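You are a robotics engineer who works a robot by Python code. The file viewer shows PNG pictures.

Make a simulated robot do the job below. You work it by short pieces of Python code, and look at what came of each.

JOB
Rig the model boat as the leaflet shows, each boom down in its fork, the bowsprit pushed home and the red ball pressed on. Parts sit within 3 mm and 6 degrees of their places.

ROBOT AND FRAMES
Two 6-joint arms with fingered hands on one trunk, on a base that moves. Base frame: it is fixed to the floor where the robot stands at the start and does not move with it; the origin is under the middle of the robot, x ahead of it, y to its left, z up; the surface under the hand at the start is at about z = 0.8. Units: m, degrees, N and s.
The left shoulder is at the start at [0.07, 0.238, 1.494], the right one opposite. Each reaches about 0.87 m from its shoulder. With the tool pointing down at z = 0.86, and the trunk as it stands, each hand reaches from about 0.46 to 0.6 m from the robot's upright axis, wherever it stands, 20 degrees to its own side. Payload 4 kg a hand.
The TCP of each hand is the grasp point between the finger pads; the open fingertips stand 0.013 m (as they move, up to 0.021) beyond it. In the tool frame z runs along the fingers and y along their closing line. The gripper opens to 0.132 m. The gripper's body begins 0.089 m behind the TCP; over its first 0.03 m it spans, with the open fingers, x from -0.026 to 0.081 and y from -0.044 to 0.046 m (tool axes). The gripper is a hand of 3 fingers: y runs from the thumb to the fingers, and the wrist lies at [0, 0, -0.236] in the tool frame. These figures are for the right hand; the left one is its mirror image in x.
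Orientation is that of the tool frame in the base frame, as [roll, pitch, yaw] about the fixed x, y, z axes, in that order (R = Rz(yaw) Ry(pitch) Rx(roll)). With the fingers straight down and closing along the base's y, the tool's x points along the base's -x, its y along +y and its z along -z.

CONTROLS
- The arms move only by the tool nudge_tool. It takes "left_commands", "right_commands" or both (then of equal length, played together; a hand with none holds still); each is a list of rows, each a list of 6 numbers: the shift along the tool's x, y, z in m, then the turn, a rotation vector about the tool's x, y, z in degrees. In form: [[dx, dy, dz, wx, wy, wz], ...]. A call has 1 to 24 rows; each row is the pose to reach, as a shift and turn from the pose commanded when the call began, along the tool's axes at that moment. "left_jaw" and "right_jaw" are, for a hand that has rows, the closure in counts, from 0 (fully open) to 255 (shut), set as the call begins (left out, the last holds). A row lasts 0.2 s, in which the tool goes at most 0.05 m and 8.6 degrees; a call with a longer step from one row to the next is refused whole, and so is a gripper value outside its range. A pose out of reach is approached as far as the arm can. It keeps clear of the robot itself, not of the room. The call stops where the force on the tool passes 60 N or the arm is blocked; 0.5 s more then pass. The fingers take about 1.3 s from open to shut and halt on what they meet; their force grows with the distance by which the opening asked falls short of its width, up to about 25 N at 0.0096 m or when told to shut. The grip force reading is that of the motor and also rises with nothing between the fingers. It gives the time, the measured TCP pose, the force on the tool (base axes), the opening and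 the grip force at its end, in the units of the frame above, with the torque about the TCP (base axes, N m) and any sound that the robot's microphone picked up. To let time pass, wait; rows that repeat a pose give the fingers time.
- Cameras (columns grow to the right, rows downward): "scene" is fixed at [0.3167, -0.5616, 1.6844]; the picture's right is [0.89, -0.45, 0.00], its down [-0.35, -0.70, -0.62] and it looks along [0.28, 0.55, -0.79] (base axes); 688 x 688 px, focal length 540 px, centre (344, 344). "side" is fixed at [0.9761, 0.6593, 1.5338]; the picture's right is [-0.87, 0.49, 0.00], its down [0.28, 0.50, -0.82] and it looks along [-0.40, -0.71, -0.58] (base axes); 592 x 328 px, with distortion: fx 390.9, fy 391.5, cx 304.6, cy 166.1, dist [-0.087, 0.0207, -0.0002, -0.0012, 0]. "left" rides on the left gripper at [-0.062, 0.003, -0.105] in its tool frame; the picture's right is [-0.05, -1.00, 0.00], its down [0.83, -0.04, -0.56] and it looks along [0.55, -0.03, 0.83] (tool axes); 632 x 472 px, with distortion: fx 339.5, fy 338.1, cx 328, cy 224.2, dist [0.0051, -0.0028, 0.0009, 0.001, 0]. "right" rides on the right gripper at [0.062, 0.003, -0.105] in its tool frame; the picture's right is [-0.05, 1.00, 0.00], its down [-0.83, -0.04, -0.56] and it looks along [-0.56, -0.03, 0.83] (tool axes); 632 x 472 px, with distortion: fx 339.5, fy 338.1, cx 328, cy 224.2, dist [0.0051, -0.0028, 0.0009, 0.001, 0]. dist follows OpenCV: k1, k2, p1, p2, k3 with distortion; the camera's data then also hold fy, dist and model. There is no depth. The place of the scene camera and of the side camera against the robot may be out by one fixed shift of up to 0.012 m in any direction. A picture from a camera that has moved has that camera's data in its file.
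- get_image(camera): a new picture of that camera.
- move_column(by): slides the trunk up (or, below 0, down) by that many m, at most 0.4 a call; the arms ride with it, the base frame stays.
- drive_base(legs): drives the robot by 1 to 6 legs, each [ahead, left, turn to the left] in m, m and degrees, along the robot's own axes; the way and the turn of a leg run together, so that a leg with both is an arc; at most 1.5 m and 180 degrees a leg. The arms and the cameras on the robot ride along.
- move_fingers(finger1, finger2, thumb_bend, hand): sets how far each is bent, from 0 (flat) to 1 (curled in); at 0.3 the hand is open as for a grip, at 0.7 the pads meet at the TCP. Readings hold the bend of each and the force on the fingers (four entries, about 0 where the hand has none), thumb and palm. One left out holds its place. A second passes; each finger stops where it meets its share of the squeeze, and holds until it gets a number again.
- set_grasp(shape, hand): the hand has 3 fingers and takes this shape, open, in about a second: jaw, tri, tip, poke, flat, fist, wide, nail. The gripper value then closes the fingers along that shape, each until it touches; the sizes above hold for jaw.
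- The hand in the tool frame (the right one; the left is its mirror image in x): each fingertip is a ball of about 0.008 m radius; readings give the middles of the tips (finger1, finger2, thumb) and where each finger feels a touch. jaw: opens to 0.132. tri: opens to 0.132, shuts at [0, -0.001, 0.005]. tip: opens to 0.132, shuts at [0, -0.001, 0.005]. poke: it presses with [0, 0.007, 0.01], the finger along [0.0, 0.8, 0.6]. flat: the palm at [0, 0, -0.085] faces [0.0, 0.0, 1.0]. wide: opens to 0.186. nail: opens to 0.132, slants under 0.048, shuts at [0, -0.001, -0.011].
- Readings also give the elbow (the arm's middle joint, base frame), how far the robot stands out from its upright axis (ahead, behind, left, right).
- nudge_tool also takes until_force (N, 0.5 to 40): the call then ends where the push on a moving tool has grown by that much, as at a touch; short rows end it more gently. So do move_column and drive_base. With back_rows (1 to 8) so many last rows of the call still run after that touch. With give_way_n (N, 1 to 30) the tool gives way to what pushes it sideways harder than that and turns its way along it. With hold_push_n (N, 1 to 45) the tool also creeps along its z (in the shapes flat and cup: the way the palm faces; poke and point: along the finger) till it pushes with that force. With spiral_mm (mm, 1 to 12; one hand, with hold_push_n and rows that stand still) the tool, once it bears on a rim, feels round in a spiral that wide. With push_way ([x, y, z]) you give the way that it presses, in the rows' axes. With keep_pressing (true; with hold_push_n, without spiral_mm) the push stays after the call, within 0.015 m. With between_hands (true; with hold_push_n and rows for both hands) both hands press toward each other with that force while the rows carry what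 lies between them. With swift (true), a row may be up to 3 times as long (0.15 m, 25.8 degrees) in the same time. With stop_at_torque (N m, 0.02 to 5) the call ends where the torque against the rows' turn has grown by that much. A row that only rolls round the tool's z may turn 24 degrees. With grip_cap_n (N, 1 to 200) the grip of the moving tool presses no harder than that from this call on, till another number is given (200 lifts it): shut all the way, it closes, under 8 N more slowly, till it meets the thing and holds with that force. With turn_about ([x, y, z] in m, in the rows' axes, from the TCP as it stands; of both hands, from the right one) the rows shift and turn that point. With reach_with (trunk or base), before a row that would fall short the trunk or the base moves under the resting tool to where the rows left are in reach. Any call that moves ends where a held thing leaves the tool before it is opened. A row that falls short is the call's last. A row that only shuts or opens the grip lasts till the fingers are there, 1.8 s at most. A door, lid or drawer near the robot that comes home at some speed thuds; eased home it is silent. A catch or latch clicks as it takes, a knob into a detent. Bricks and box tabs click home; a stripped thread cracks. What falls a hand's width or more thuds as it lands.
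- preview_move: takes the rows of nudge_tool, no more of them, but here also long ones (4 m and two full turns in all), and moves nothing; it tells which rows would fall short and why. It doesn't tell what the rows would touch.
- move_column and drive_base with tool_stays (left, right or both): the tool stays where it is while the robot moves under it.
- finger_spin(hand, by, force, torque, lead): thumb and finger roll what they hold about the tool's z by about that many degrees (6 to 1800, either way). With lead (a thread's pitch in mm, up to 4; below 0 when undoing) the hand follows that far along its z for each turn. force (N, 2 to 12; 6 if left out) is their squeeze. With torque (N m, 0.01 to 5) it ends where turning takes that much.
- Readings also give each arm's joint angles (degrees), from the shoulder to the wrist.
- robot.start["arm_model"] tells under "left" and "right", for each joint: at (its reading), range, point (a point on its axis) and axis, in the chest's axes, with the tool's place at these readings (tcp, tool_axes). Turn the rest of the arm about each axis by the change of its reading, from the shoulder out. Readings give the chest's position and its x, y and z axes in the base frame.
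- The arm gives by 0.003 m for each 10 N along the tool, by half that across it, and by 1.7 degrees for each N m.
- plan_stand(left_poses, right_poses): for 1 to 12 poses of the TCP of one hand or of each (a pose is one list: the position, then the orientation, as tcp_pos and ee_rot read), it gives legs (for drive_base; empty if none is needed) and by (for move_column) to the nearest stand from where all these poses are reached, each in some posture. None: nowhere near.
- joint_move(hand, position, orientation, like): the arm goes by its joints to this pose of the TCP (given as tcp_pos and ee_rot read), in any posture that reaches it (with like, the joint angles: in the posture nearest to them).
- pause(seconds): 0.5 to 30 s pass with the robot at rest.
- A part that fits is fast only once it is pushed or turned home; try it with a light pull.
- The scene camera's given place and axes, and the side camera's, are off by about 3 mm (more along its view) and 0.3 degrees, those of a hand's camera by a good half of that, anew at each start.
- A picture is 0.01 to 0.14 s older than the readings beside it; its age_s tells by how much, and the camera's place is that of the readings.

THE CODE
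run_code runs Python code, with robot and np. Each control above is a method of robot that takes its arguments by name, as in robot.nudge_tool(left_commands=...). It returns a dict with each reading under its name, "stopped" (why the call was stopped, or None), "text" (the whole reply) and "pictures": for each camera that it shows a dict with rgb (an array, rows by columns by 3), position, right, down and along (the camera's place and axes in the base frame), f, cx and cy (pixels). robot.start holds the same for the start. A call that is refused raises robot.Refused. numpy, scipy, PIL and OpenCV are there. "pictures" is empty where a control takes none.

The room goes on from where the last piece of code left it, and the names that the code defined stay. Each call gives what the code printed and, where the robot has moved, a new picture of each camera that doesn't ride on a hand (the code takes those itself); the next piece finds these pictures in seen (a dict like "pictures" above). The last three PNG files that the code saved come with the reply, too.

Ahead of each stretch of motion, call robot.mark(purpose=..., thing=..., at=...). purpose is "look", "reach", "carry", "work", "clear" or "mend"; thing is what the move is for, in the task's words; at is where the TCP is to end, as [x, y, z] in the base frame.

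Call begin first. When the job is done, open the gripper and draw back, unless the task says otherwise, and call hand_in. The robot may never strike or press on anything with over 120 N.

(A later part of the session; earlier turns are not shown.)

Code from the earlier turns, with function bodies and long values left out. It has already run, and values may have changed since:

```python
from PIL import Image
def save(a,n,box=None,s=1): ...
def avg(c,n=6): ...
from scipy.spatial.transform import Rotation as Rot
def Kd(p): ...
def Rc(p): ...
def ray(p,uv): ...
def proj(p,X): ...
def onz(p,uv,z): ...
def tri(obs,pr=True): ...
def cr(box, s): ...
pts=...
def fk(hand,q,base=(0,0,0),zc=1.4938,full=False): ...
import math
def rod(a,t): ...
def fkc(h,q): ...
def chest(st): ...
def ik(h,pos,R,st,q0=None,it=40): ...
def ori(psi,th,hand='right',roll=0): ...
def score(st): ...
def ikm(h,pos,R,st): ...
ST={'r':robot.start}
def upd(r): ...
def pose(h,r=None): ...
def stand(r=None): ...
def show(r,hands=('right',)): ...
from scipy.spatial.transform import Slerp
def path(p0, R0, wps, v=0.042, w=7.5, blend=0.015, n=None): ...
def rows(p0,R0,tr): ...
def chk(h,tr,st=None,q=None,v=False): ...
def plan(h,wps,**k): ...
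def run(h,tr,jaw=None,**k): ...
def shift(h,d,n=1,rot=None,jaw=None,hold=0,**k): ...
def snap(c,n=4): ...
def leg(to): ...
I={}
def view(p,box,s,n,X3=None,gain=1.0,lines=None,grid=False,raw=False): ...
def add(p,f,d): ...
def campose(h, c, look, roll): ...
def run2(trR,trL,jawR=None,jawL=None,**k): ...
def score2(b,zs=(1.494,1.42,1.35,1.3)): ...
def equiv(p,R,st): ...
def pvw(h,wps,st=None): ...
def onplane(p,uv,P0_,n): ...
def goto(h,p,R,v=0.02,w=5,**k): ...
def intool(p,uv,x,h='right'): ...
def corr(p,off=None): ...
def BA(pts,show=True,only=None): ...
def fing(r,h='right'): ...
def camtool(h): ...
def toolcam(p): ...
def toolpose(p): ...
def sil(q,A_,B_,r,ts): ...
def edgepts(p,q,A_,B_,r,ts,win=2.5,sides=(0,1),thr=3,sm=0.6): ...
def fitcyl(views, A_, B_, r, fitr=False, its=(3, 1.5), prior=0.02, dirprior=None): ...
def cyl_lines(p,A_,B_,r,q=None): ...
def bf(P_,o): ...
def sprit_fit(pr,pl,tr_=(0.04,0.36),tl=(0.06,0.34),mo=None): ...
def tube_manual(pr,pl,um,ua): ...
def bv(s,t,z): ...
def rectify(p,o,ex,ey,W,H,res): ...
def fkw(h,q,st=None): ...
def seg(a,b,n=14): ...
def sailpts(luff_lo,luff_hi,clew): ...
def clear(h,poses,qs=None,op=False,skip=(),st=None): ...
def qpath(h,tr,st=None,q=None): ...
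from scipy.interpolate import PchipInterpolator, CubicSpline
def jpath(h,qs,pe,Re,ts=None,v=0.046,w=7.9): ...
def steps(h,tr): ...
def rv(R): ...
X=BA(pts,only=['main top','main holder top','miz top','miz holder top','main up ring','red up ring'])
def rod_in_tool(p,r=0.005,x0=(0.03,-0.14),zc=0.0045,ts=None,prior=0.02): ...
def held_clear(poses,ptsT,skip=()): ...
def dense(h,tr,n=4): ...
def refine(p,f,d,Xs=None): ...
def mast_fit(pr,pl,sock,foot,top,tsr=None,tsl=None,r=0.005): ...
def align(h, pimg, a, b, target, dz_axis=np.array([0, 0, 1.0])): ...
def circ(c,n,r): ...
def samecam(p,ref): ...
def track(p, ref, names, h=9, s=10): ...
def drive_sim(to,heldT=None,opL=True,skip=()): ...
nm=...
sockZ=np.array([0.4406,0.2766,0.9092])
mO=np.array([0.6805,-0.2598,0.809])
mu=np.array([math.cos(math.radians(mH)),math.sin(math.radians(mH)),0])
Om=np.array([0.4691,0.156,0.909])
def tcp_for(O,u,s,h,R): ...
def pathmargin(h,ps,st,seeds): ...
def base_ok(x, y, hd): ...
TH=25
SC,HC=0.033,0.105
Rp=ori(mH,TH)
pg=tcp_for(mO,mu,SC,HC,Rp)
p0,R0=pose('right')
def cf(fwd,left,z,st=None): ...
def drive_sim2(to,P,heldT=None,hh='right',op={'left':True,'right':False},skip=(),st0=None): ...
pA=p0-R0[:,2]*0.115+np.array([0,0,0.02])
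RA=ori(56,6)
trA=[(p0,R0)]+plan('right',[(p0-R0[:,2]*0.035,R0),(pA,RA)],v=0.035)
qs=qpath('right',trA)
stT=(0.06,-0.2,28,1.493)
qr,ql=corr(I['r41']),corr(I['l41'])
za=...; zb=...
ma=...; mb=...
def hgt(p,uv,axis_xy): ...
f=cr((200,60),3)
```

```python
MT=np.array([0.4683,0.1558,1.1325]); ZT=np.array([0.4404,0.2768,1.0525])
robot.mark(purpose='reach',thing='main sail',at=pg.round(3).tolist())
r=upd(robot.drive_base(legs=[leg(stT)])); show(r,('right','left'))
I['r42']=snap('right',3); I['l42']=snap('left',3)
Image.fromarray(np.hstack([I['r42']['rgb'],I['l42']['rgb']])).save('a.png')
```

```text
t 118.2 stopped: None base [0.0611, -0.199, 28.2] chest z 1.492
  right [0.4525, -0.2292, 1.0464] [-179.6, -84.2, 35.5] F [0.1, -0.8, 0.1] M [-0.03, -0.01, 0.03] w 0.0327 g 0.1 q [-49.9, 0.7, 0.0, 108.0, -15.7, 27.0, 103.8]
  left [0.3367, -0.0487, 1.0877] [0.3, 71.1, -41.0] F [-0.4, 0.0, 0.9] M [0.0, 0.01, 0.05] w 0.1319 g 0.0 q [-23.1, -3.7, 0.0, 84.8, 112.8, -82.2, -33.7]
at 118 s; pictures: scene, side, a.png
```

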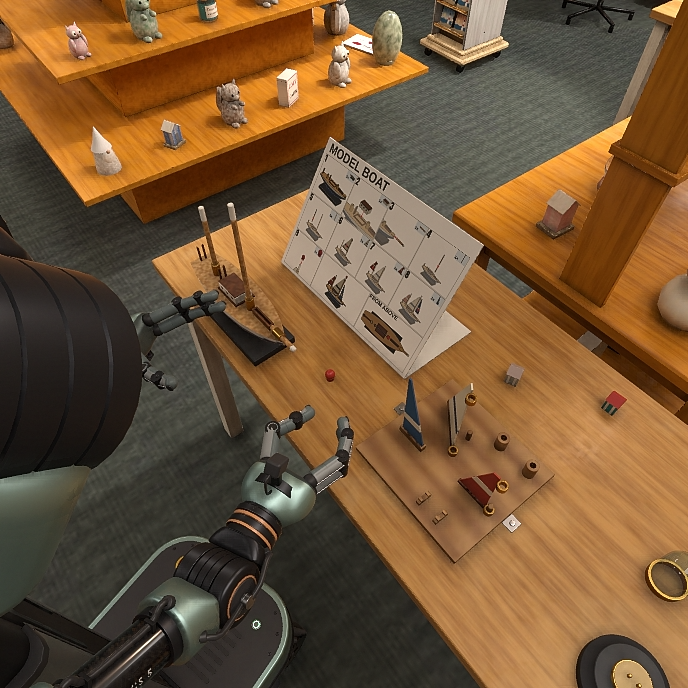

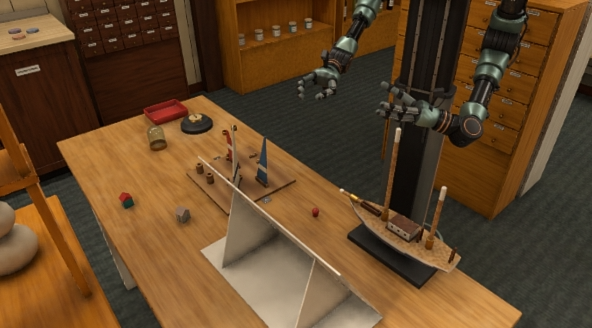

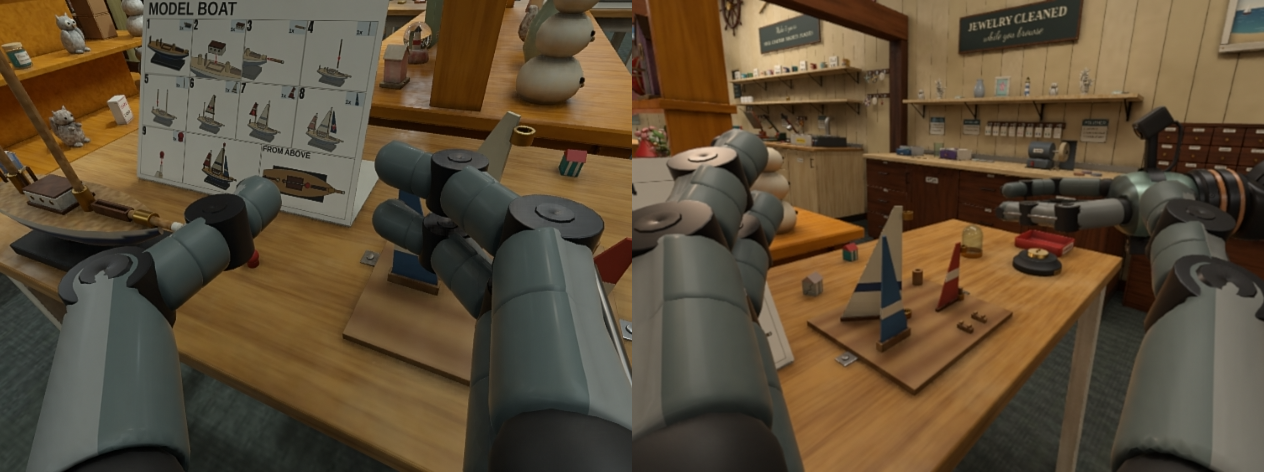

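```python
p0,R0=pose('right'); q0=np.array(ST['r']['right_joint angles'],float)
pre=pg-Rp[:,2]*0.085; qe,m,js=ik('right',pre,Rp,stand(),[-20,35,0,85,120,-35,-10]); print(pre,qe.round(),m)
for qm in ([-42,18,0,104,50,0,50],[-40,22,0,104,45,0,58],[-38,22,0,102,60,-2,45]):
    tr,qs=jpath('right',[q0,qm,qe],pre,Rp,ts=[0,0.5,1])
    print(len(tr)); steps('right',tr); clear('right',tr,qs)
    print([ (np.round(p,3).tolist(),round(math.degrees(math.atan2(R[1,2],R[0,2]))),round(math.degrees(math.asin(-R[2,2])))) for p,R in tr])
    print(pvw('right',tr))
```

```text
[ 0.6564 -0.3015  0.9518] [-13.  33.   0.  71. 123. -39. -16.] 41.23529014419013
10
max step 0.0414 7.09 7.13
  clear mm {'mainsail': (21, 9, 0), 'red': (12, 8, 5)}
[([0.463, -0.245, 1.038], 34, 8), ([0.484, -0.273, 1.016], 30, 13), ([0.504, -0.292, 0.988], 29, 20), ([0.518, -0.298, 0.964], 31, 26), ([0.528, -0.296, 0.944], 37, 32), ([0.542, -0.294, 0.924], 44, 35), ([0.568, -0.294, 0.912], 52, 36), ([0.608, -0.296, 0.921], 58, 32), ([0.643, -0.3, 0.942], 60, 27), ([0.656, -0.301, 0.952], 60, 25)]
every row is in reach
9
max step 0.0447 7.68 7.7
  clear mm {'mainsail': (21, 8, 0), 'red': (11, 7, 5)}
[([0.465, -0.246, 1.038], 35, 8), ([0.493, -0.274, 1.018], 32, 13), ([0.525, -0.294, 0.993], 32, 20), ([0.548, -0.3, 0.97], 34, 27), ([0.563, -0.3, 0.947], 40, 33), ([0.581, -0.302, 0.925], 47, 36), ([0.61, -0.302, 0.922], 56, 34), ([0.644, -0.301, 0.942], 60, 28), ([0.656, -0.301, 0.952], 60, 25)]
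every row is in reach
9
max step 0.044 7.55 7.59
  clear mm {'mainsail': (21, 8, 0), 'red': (13, 7, 5)}
[([0.467, -0.245, 1.041], 34, 7), ([0.495, -0.273, 1.022], 30, 12), ([0.523, -0.294, 0.996], 29, 18), ([0.546, -0.301, 0.97], 32, 25), ([0.561, -0.296, 0.953], 38, 30), ([0.578, -0.293, 0.937], 46, 33), ([0.605, -0.295, 0.93], 54, 33), ([0.642, -0.299, 0.943], 59, 28), ([0.656, -0.301, 0.952], 60, 25)]
every row is in reach
at 118 s; pictures: scene, side
```

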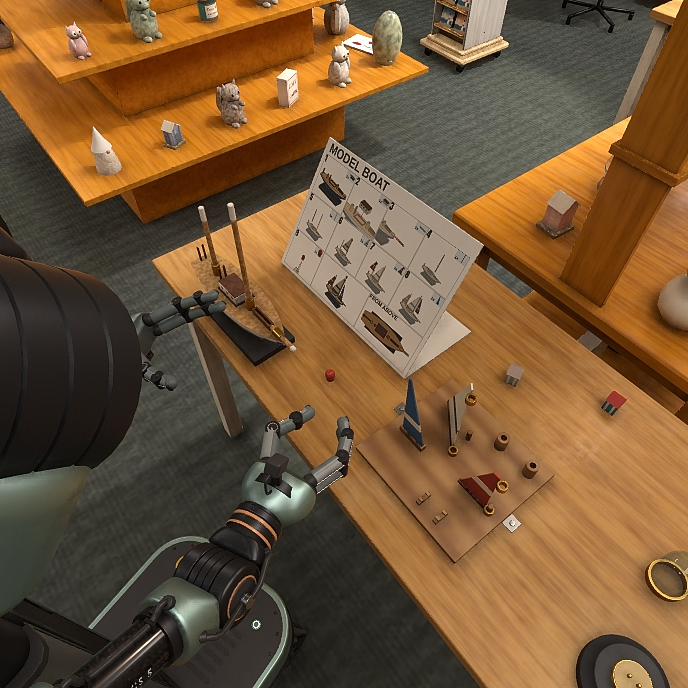

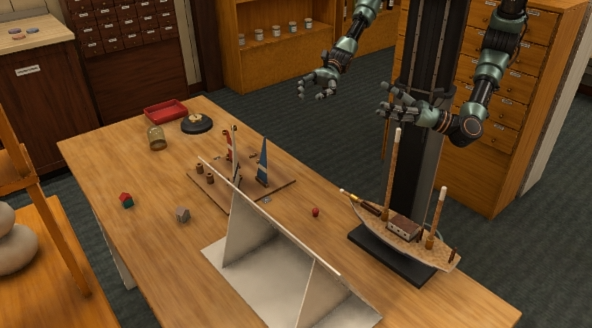

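```python
def jpath2(h,qs,pfun,Re,ts=None,v=0.044,w=7.6,st=None):
    # wrist joints follow qs; the three arm joints keep the TCP on pfun(t)
    qs=np.array(qs,float); ts=np.linspace(0,1,len(qs)) if ts is None else np.array(ts); f=PchipInterpolator(ts,qs); p0,R0=pose(h)
    a,b=fkw(h,f(0)),fkw(h,f(1)); r0=rv(R0@a[1].T); r1=rv(Re@b[1].T); e0=p0-a[0]
    u=np.linspace(0,1,80); Q=[];PS=[]
    for t in u:
        q=f(t).copy(); tg=pfun(t)-e0*(1-t)
        for it in range(8):
            p=fkw(h,q)[0]; J=np.array([(fkw(h,q+np.eye(7)[i]*0.01)[0]-p)/0.01 for i in (0,1,3)]).T; q[[0,1,3]]+=np.linalg.solve(J,tg-p)
        Q.append(q); PS.append((pfun(t),Rot.from_rotvec(r0*(1-t)+r1*t).as_matrix()@fkw(h,q)[1]))
    d=[max(np.linalg.norm(PS[i+1][0]-PS[i][0])/v,np.degrees(np.linalg.norm(rv(PS[i][1].T@PS[i+1][1])))/w,np.abs(Q[i+1]-Q[i]).max()/22) for i in range(len(u)-1)]; s=np.r_[0,np.cumsum(d)]
    N=int(np.ceil(s[-1]+1.2)); wt=np.ones(N); wt[0]=.5; wt[-1]=.4; tt=np.interp(np.cumsum(wt)/wt.sum()*s[-1],s,u); tt[-1]=1
    sl=Slerp(u,Rot.from_matrix([R for p,R in PS])); Qf=PchipInterpolator(u,np.array(Q))
    return [(pfun(t),sl(t).as_matrix()) for t in tt],[Qf(t) for t in tt]
def bez(*P):
    P=np.array(P,float); n=len(P)-1
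    return lambda t: sum(math.comb(n,i)*(1-t)**(n-i)*t**i*P[i] for i in range(n+1))
pre=pg-mu*0.082+np.array([0,0,0.058]); qe,m,js=ik('right',pre,Rp,stand(),[-20,35,0,85,120,-35,-10]); print(pre,qe.round(),m)
for qm in ([-38,22,0,102,55,0,48],[-38,22,0,102,70,0,33],[-38,22,0,102,40,0,62]):
    tr,qs=jpath2('right',[q0,qm,qe],bez(p0,(0.56,-0.33,1.04),pre),Rp,ts=[0,0.5,1])
    print(len(tr)); steps('right',tr); clear('right',tr,qs)
    print([ (np.round(p,3).tolist(),round(math.degrees(math.atan2(R[1,2],R[0,2]))),round(math.degrees(math.asin(-R[2,2]))),round(math.degrees(math.asin(R[2,1])))) for p,R in tr]); print(np.round(qs))
```

```text
[ 0.654  -0.3058  0.9739] [-17.  37.   0.  77. 124. -36. -12.] 40.22955372915489
11
max step 0.0375 7.37 7.41
  clear mm {'mainsail': (26, 10, 0), 'red': (34, 10, 5)}
[([0.462, -0.238, 1.046], 32, 7, -1), ([0.491, -0.262, 1.042], 28, 10, 0), ([0.515, -0.278, 1.037], 31, 14, 4), ([0.53, -0.287, 1.034], 35, 18, 7), ([0.543, -0.293, 1.03], 39, 21, 11), ([0.557, -0.299, 1.025], 42, 25, 14), ([0.575, -0.305, 1.018], 47, 30, 15), ([0.603, -0.31, 1.005], 52, 34, 13), ([0.63, -0.31, 0.989], 58, 32, 7), ([0.648, -0.307, 0.978], 60, 27, 2), ([0.654, -0.306, 0.974], 60, 25, 0)]
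[[-50.   0.   0. 109.  -9.  25.  99.]
 [-48.   4.   0. 110.  10.  18.  84.]
 [-47.  14.   0. 112.  27.  12.  71.]
 [-46.  22.   0. 113.  37.   8.  63.]
 [-45.  29.   0. 113.  46.   4.  56.]
 [-44.  36.   0. 112.  55.  -0.  48.]
 [-41.  42.   0. 110.  68.  -6.  37.]
 [-34.  45.   0. 103.  87. -16.  20.]
 [-25.  42.   0.  92. 107. -26.   3.]
 [-19.  38.   0.  81. 120. -34.  -8.]
 [-17.  37.   0.  77. 124. -36. -12.]]
13
max step 0.037 7.29 7.35
  clear mm {'mainsail': (26, 12, 0), 'red': (34, 12, 5)}
[([0.457, -0.234, 1.046], 33, 6, -1), ([0.468, -0.243, 1.045], 26, 7, -3), ([0.488, -0.259, 1.043], 20, 10, -5), ([0.509, -0.274, 1.039], 23, 13, -1), ([0.522, -0.282, 1.036], 28, 16, 3), ([0.532, -0.288, 1.033], 32, 18, 6), ([0.542, -0.292, 1.03], 37, 21, 10), ([0.553, -0.297, 1.026], 41, 24, 13), ([0.567, -0.302, 1.021], 45, 28, 15), ([0.593, -0.309, 1.01], 51, 32, 14), ([0.625, -0.31, 0.993], 57, 31, 8), ([0.647, -0.307, 0.979], 60, 27, 2), ([0.654, -0.306, 0.974], 60, 25, 0)]
[[-50.  -1.   0. 108. -11.  26. 100.]
 [-50.  -4.   0. 109.  -1.  24.  92.]
 [-48.  -4.   0. 111.  16.  19.  77.]
 [-47.   5.   0. 112.  35.  14.  62.]
 [-47.  13.   0. 113.  45.  10.  54.]
 [-46.  20.   0. 113.  53.   7.  48.]
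 [-46.  27.   0. 113.  60.   4.  41.]
 [-44.  34.   0. 112.  67.   1.  35.]
 [-42.  40.   0. 111.  77.  -3.  27.]
 [-37.  45.   0. 105.  93. -12.  14.]
 [-27.  42.   0.  93. 111. -24.  -1.]
 [-20.  38.   0.  82. 121. -33. -10.]
 [-17.  37.   0.  77. 124. -36. -12.]]
10
max step 0.0425 7.49 7.52
  clear mm {'mainsail': (26, 9, 0), 'red': (34, 9, 5)}
[([0.469, -0.244, 1.045], 35, 7, 1), ([0.502, -0.269, 1.04], 35, 12, 5), ([0.526, -0.284, 1.035], 37, 17, 10), ([0.545, -0.294, 1.029], 40, 22, 13), ([0.564, -0.302, 1.022], 44, 27, 15), ([0.588, -0.308, 1.012], 48, 33, 15), ([0.613, -0.31, 0.999], 53, 36, 12), ([0.635, -0.309, 0.986], 59, 33, 6), ([0.649, -0.307, 0.977], 60, 27, 1), ([0.654, -0.306, 0.974], 60, 25, 0)]
[[-49.   5.   0. 109.  -9.  24.  99.]
 [-48.  15.   0. 111.   7.  15.  88.]
 [-47.  24.   0. 112.  21.   9.  77.]
 [-45.  32.   0. 112.  33.   3.  68.]
 [-43.  39.   0. 111.  45.  -2.  58.]
 [-38.  44.   0. 108.  63. -10.  43.]
 [-31.  45.   0. 101.  85. -20.  24.]
 [-24.  42.   0.  90. 105. -28.   5.]
 [-19.  38.   0.  81. 119. -34.  -8.]
 [-17.  37.   0.  77. 124. -36. -12.]]
at 118 s; pictures: none, as the robot has not moved
```

```python
t_=pvw('right',tr); print(t_)
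if t_.startswith('every'):
    r=run('right',tr,jaw=185)
    I['r43']=snap('right',3); I['l43']=snap('left',3)
    mpts=[mO+np.array([0,0,0.010]),mO+np.array([0,0,0.181]),mO+mu*0.104+np.array([0,0,0.003]),mO+mu*0.007+np.array([0,0,0.191]),mO+mu*0.018+np.array([0,0,0.191])]
    view(I['r43'],(160,0,480,472),3,'a.png',mpts,gain=1.8)
    view(I['l43'],(170,130,470,400),4,'b.png',mpts,gain=1.4)
```

```text
every row is in reach
t 121.5 stopped: None base [0.0611, -0.199, 28.2] chest z 1.4921
  right [0.6553, -0.3029, 0.9727] [-179.9, -64.7, 60.1] F [-0.1, 0.0, 0.3] M [0.0, -0.01, 0.02] w 0.0346 g 0.0 q [-17.1, 36.5, 0.0, 78.0, 122.4, -35.6, -11.0]
at 122 s; pictures: scene, side, a.png, b.png
```

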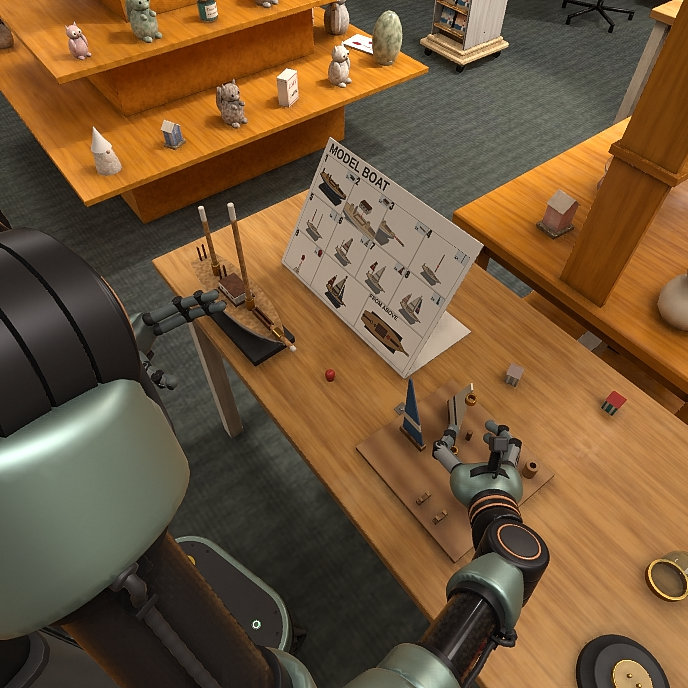

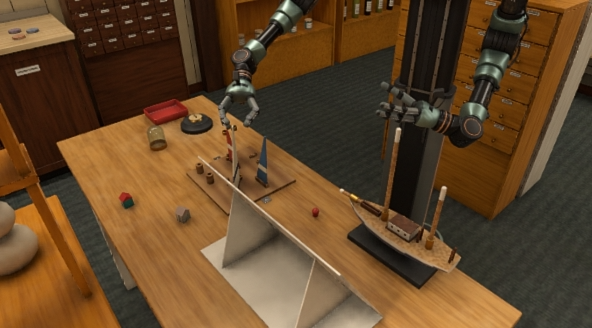

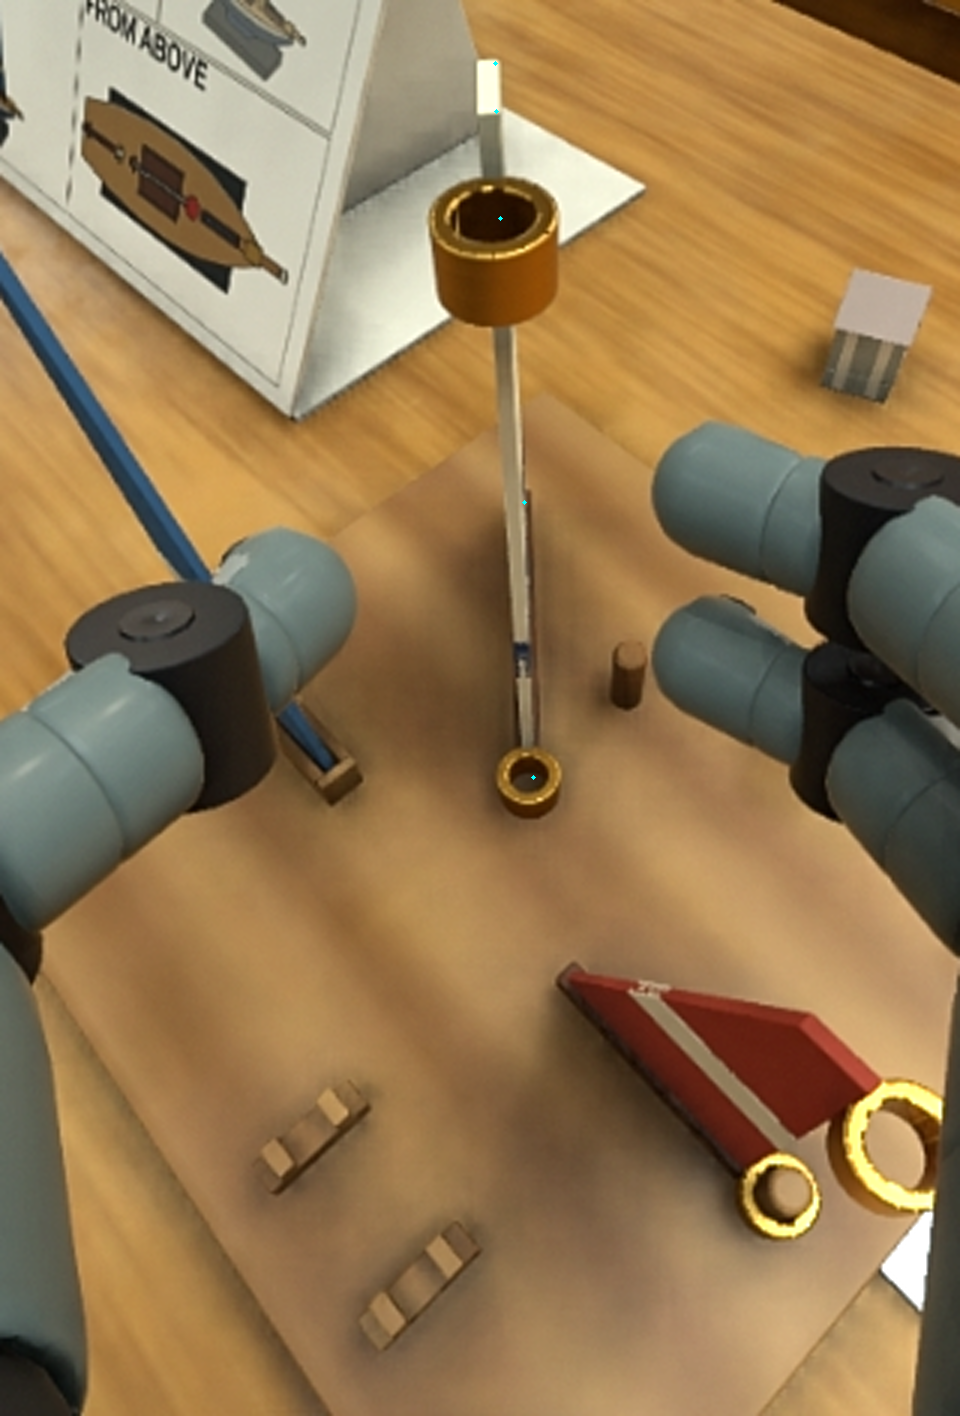

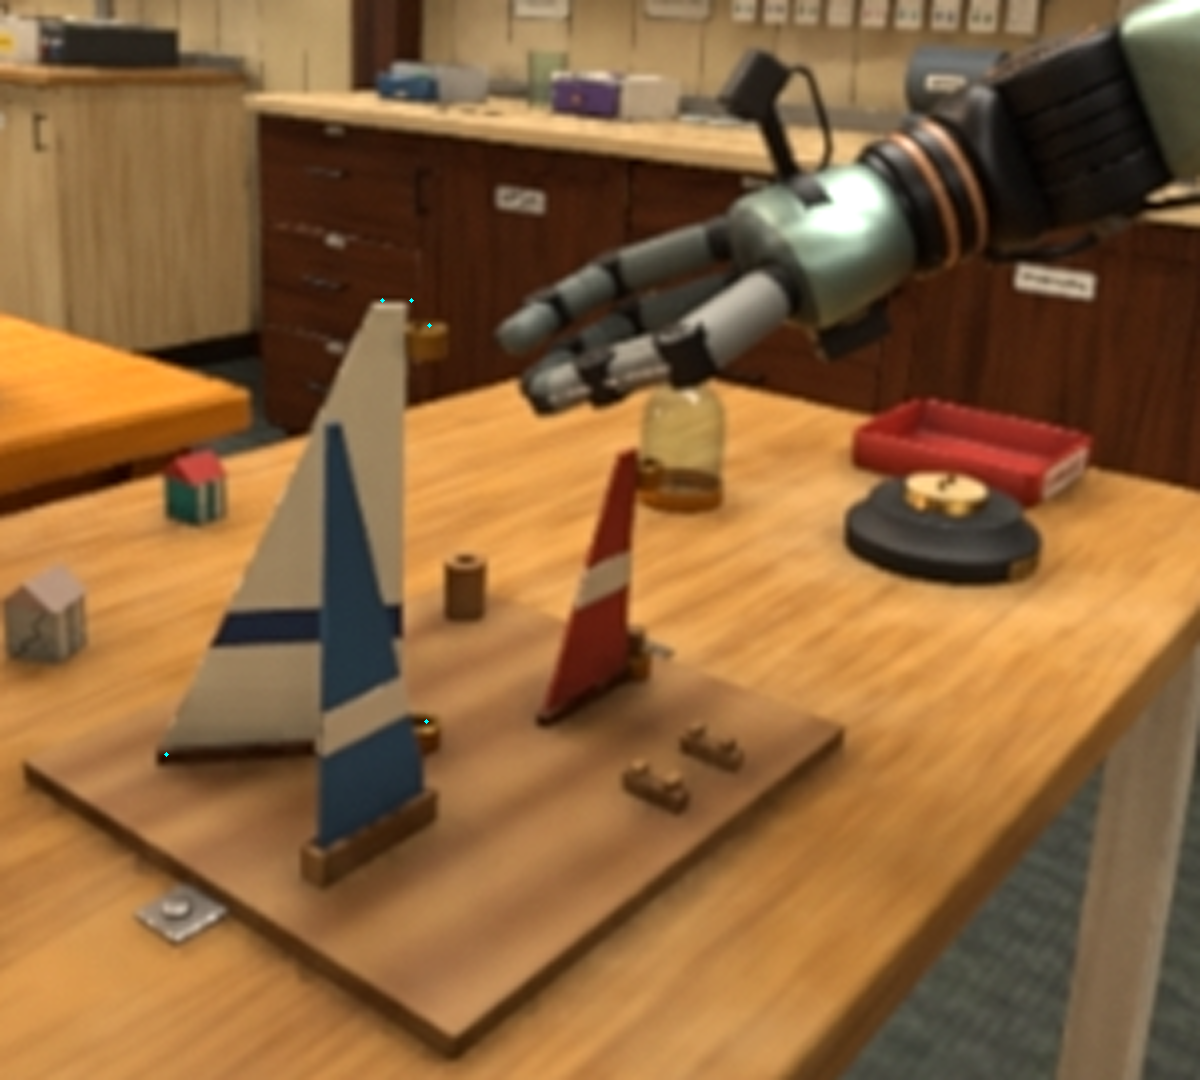

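```python
add(I['r43'],cr((160,0),3),{'main up ring':(494,217),'main low ring':(529,777),'red low ring':(779,1194),'red up ring':(898,1138),'red peg top':(789,1192),'red boom end':(570,976),'peg':(631,657)})
add(I['l43'],cr((170,130),4),{'main up ring':(427,326),'main boom end':(162,756),'red boom end':(542,718),'board corner near-left':(452,1038),'board corner far left':(24,764),'board corner near-right':(845,729),'jib top':(333,425),'screwL':(176,905)})
X=BA(pts,only=['main up ring','main low ring','main boom end','red low ring','red up ring','red peg top','red boom end','jib top','sock main','sock miz'])
q=corr(I['r43'])
for k,wpx in (('main up ring',128/3),('main low ring',65/3),('red low ring',82/3)): print(k,'outer dia',wpx/q['f']*((X[k]-q['position'])@q['along']))
pt,Rt=toolpose(I['r43']); print(pt,pose('right')[0])
for k in ('main up ring','main low ring','main boom end'): print(k,(Rt.T@(X[k]-pt)*1000).round(1))
```

```text
scene [-1.4231  2.9643  5.2026] [-0.2369  0.091  -0.0131]
side [0.7034 5.1507 3.8705] [-0.095   0.1934  0.0299]
left [-0.2086  0.8716  1.4065] [-0.0547 -0.0627  0.0136]
right [0.2148 0.9335 0.5971] [ 0.0974 -0.0321 -0.0487]
per-image mm [('l', [-0.0, 0.8, -0.1], [-0.18, -0.05, 0.06]), ('l', [-0.1, -0.1, 0.2], [-0.01, -0.07, -0.01]), ('l', [0.1, 0.0, -0.1], [0.01, 0.02, -0.02]), ('r', [-0.0, -0.0, -0.0], [-0.0, -0.0, -0.02]), ('r', [-0.2, 0.1, 0.1], [-0.04, -0.01, -0.02]), ('r', [-0.2, -0.2, -0.3], [0.03, -0.02, 0.03])]
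main up ring [ 0.6798 -0.2597  0.9908] [[-0.1, 0.0], [-0.6, -0.2], [-0.1, -0.5], [-0.2, -0.2], [0.1, 0.0], [0.0, 0.4], [0.2, 0.2]]
main low ring [ 0.6799 -0.2586  0.8197] [[-0.2, -0.0], [-0.2, 0.2], [0.7, -0.1], [0.0, 0.3], [-0.3, -0.1]]
main boom end [ 0.7331 -0.1675  0.8134] [[1.0, -0.7], [-0.0, 1.8], [0.1, 0.0], [-0.2, 0.3], [-0.3, -0.1], [-1.1, 1.0], [-1.3, -0.1]]
red low ring [ 0.6745 -0.374   0.8147] [[-0.2, 0.2], [1.5, 0.4], [0.1, 0.3]]
red up ring [ 0.6739 -0.3737  0.9148] [[-0.1, -0.5], [-0.0, 0.1], [-1.0, -0.8], [-0.2, 0.1], [2.2, 0.3]]
red peg top [ 0.6733 -0.3738  0.8317] [[-0.1, 0.2], [-0.5, -0.1], [0.0, -0.4]]
red boom end [ 0.6615 -0.3081  0.8128] [[0.2, -0.5], [-0.3, -0.1], [0.4, 0.3], [-0.0, 0.4], [-0.2, -0.6], [-0.2, 0.9]]
jib top [ 0.6207 -0.1834  0.9796] [[0.3, 0.7], [-0.3, 0.4], [0.1, -0.1], [-0.0, -0.5], [0.1, -0.9], [-0.2, 0.1], [-0.4, 0.0], [-0.0, -0.8]]
sock main [0.4691 0.1561 0.9095] [[0.1, 0.5], [-0.0, 0.2], [0.4, 0.1], [0.5, -0.2], [-0.2, 0.0], [-0.2, -0.3], [0.1, 0.1], [0.1, 0.4], [0.2, 0.1]]
sock miz [0.4406 0.2768 0.9095] [[0.2, 0.7], [0.0, 0.1], [-0.3, -0.1], [0.4, -0.0], [0.1, 0.0], [0.0, 0.0]]
main up ring outer dia 0.01654391674993348
main low ring outer dia 0.01777058008433358
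red low ring outer dia 0.018346806659954702
[ 0.6549 -0.3027  0.9729] [ 0.6553 -0.3029  0.9727]
main up ring [37.3  0.3 37.3]
main low ring [-116.9   -0.   111.2]
main boom end [-77.7   1.1 209.3]
at 122 s; pictures: none, as the robot has not moved
```

```python
mO=np.array([0.6799,-0.2592,0.809]); v=X['main boom end']-mO; mH=math.degrees(math.atan2(v[1],v[0])); mu=np.array([math.cos(math.radians(mH)),math.sin(math.radians(mH)),0]); print(mH)
Rp=ori(mH,TH); pg=tcp_for(mO,mu,SC,HC,Rp); p0,R0=pose('right')
dR=Rp@Rt.T; print(np.degrees(rv(dR)))
tr=plan('right',[(p0+(pg-pt),dR@R0)],v=0.025)
clear('right',tr,skip=('mainsail',))
r=run('right',tr)
I['r44']=snap('right',3); I['l44']=snap('left',3)
mpts=[X['main low ring'],X['main up ring'],X['main boom end']]
view(I['r44'],(160,0,480,472),3,'a.png',mpts,gain=1.8)
view(I['l44'],(170,130,470,400),4,'b.png',mpts,gain=1.4)
```

```text
59.881642328711756
[ 0.1799 -0.169  -0.4273]
  clear mm {'red': (22, 4, 7), 'jib': (26, 5, 3)}
t 123.5 stopped: None base [0.0611, -0.199, 28.2] chest z 1.4914
  right [0.6946, -0.2338, 0.9174] [-179.8, -64.8, 59.5] F [0.4, 0.2, -0.7] M [-0.01, 0.0, 0.0] w 0.0346 g 0.1 q [1.4, 23.0, 0.0, 55.9, 111.7, -40.7, -17.0]
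at 124 s; pictures: scene, side, a.png, b.png
```

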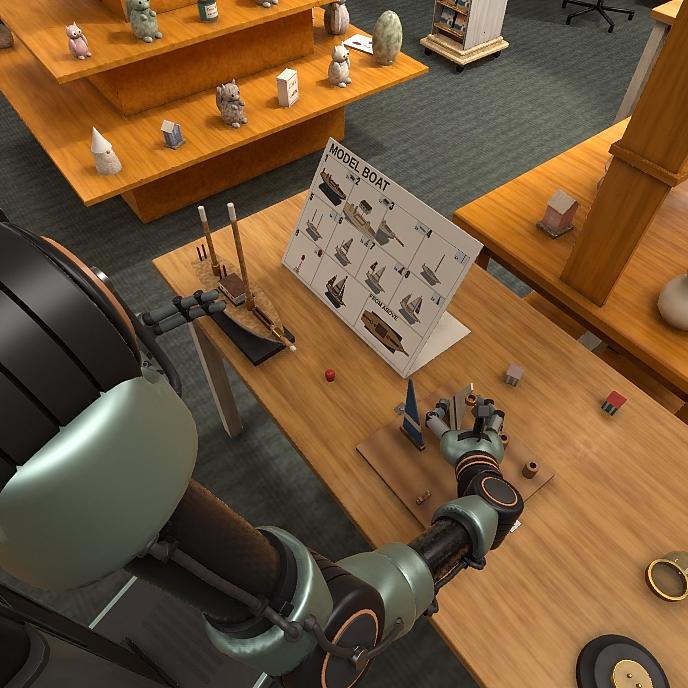

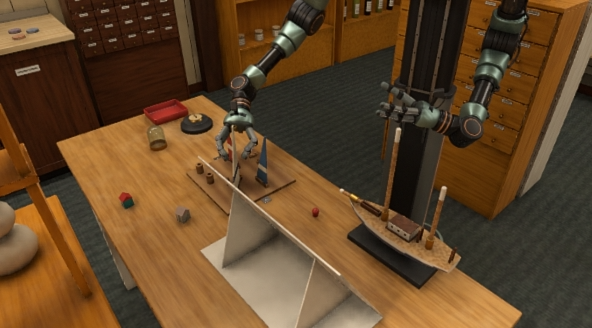

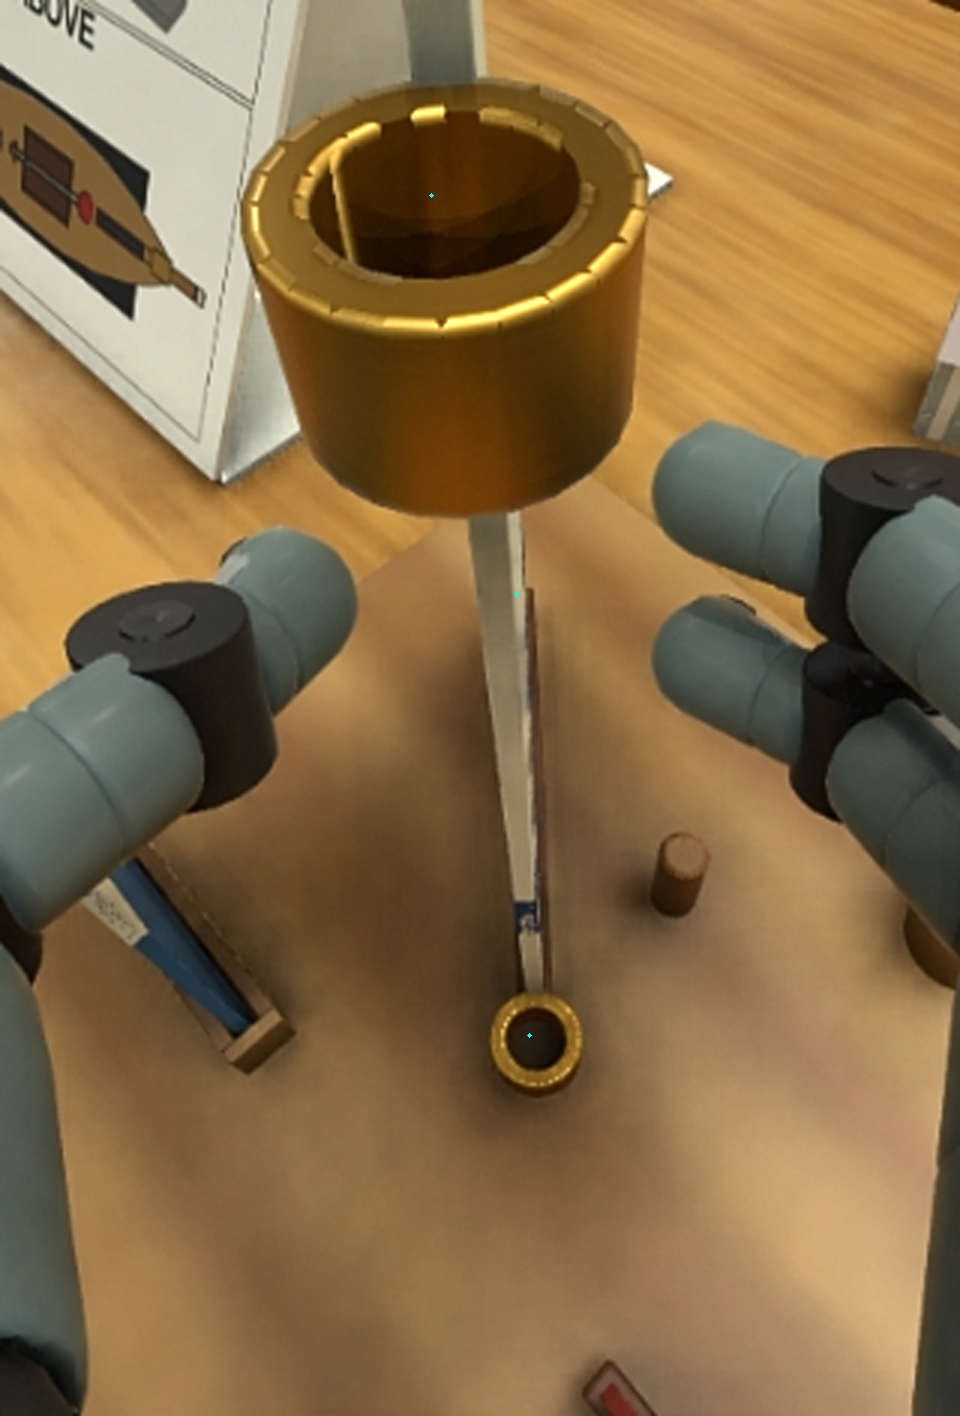

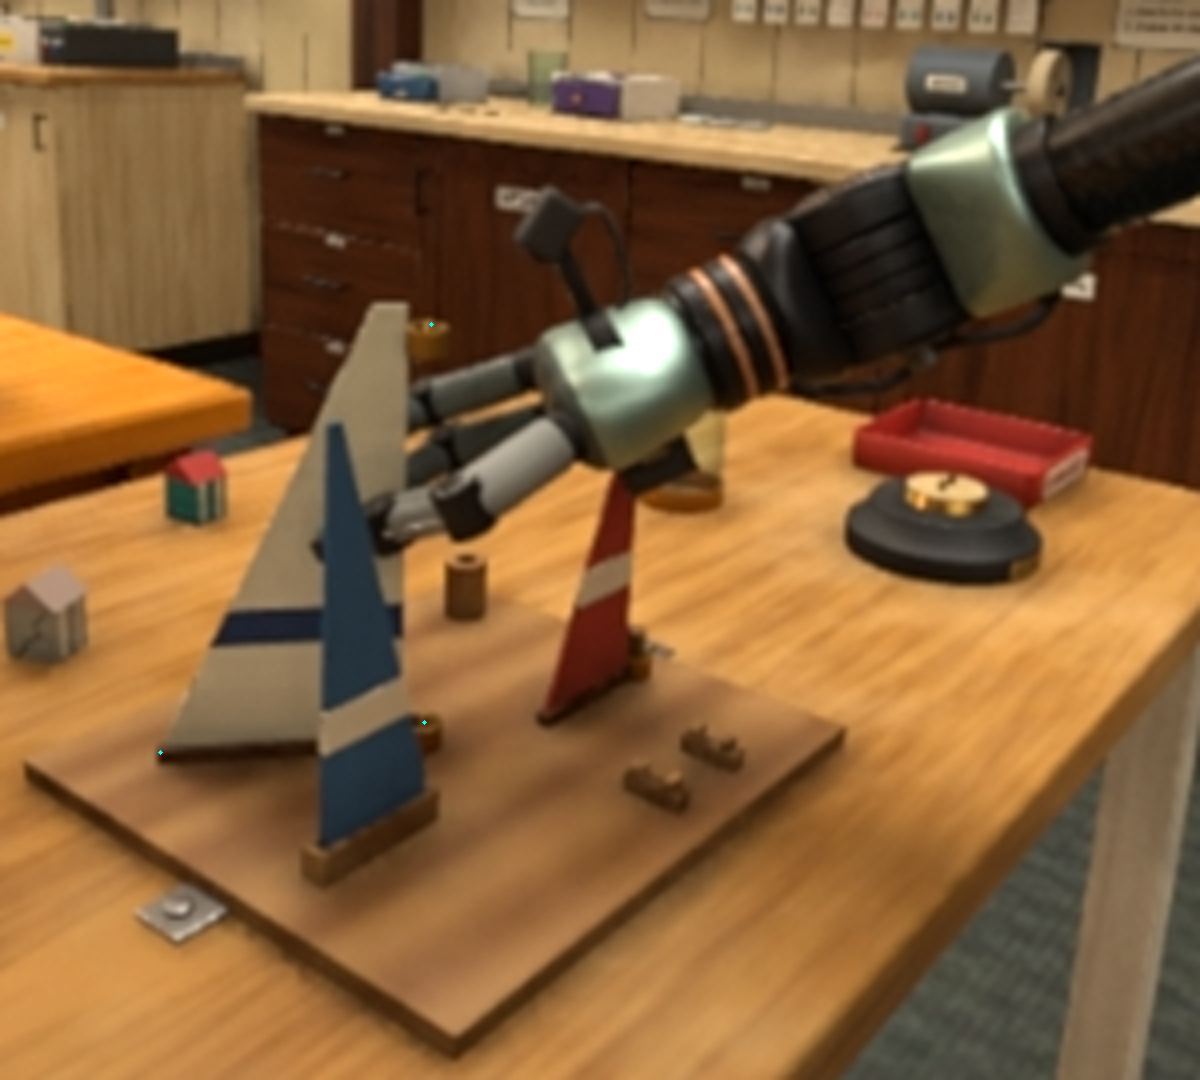

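```python
r=upd(robot.nudge_tool(right_commands=[[0,0,0,0,0,0]],right_jaw=255,grip_cap_n=12)); show(r); fing(r)
I['r45']=snap('right',3); I['l45']=snap('left',3)
A1=view(I['r44'],(200,0,460,400),3,None,gain=1.8); A2=view(I['r45'],(200,0,460,400),3,None,gain=1.8)
Image.fromarray(np.hstack([A1,A2])).save('a.png')
view(I['l45'],(190,180,340,350),6,'b.png',gain=1.4)
```

```text
t 125.2 stopped: None base [0.0611, -0.199, 28.2] chest z 1.4914
  right [0.6955, -0.2345, 0.9172] [-179.8, -64.8, 59.5] F [0.6, 0.1, 0.7] M [-0.01, -0.01, -0.02] w 0.0 g 11.8 q [1.3, 23.1, 0.0, 56.1, 111.8, -40.7, -17.0]
  tips [[0.0119, 0.0069, 0.0054], [-0.0122, 0.0075, 0.0062], [0.0, -0.0107, 0.004]] touch [[0.0104, -0.0002, 0.0051], [-0.0125, 0.0009, 0.0054], [0.0005, -0.002, 0.0053]] ff [1.0, 1.9, 0.1, 0.0, 2.7, 0.0] bend [0.7, 0.7, 0.7]
at 125 s; pictures: scene, side, a.png, b.png
```

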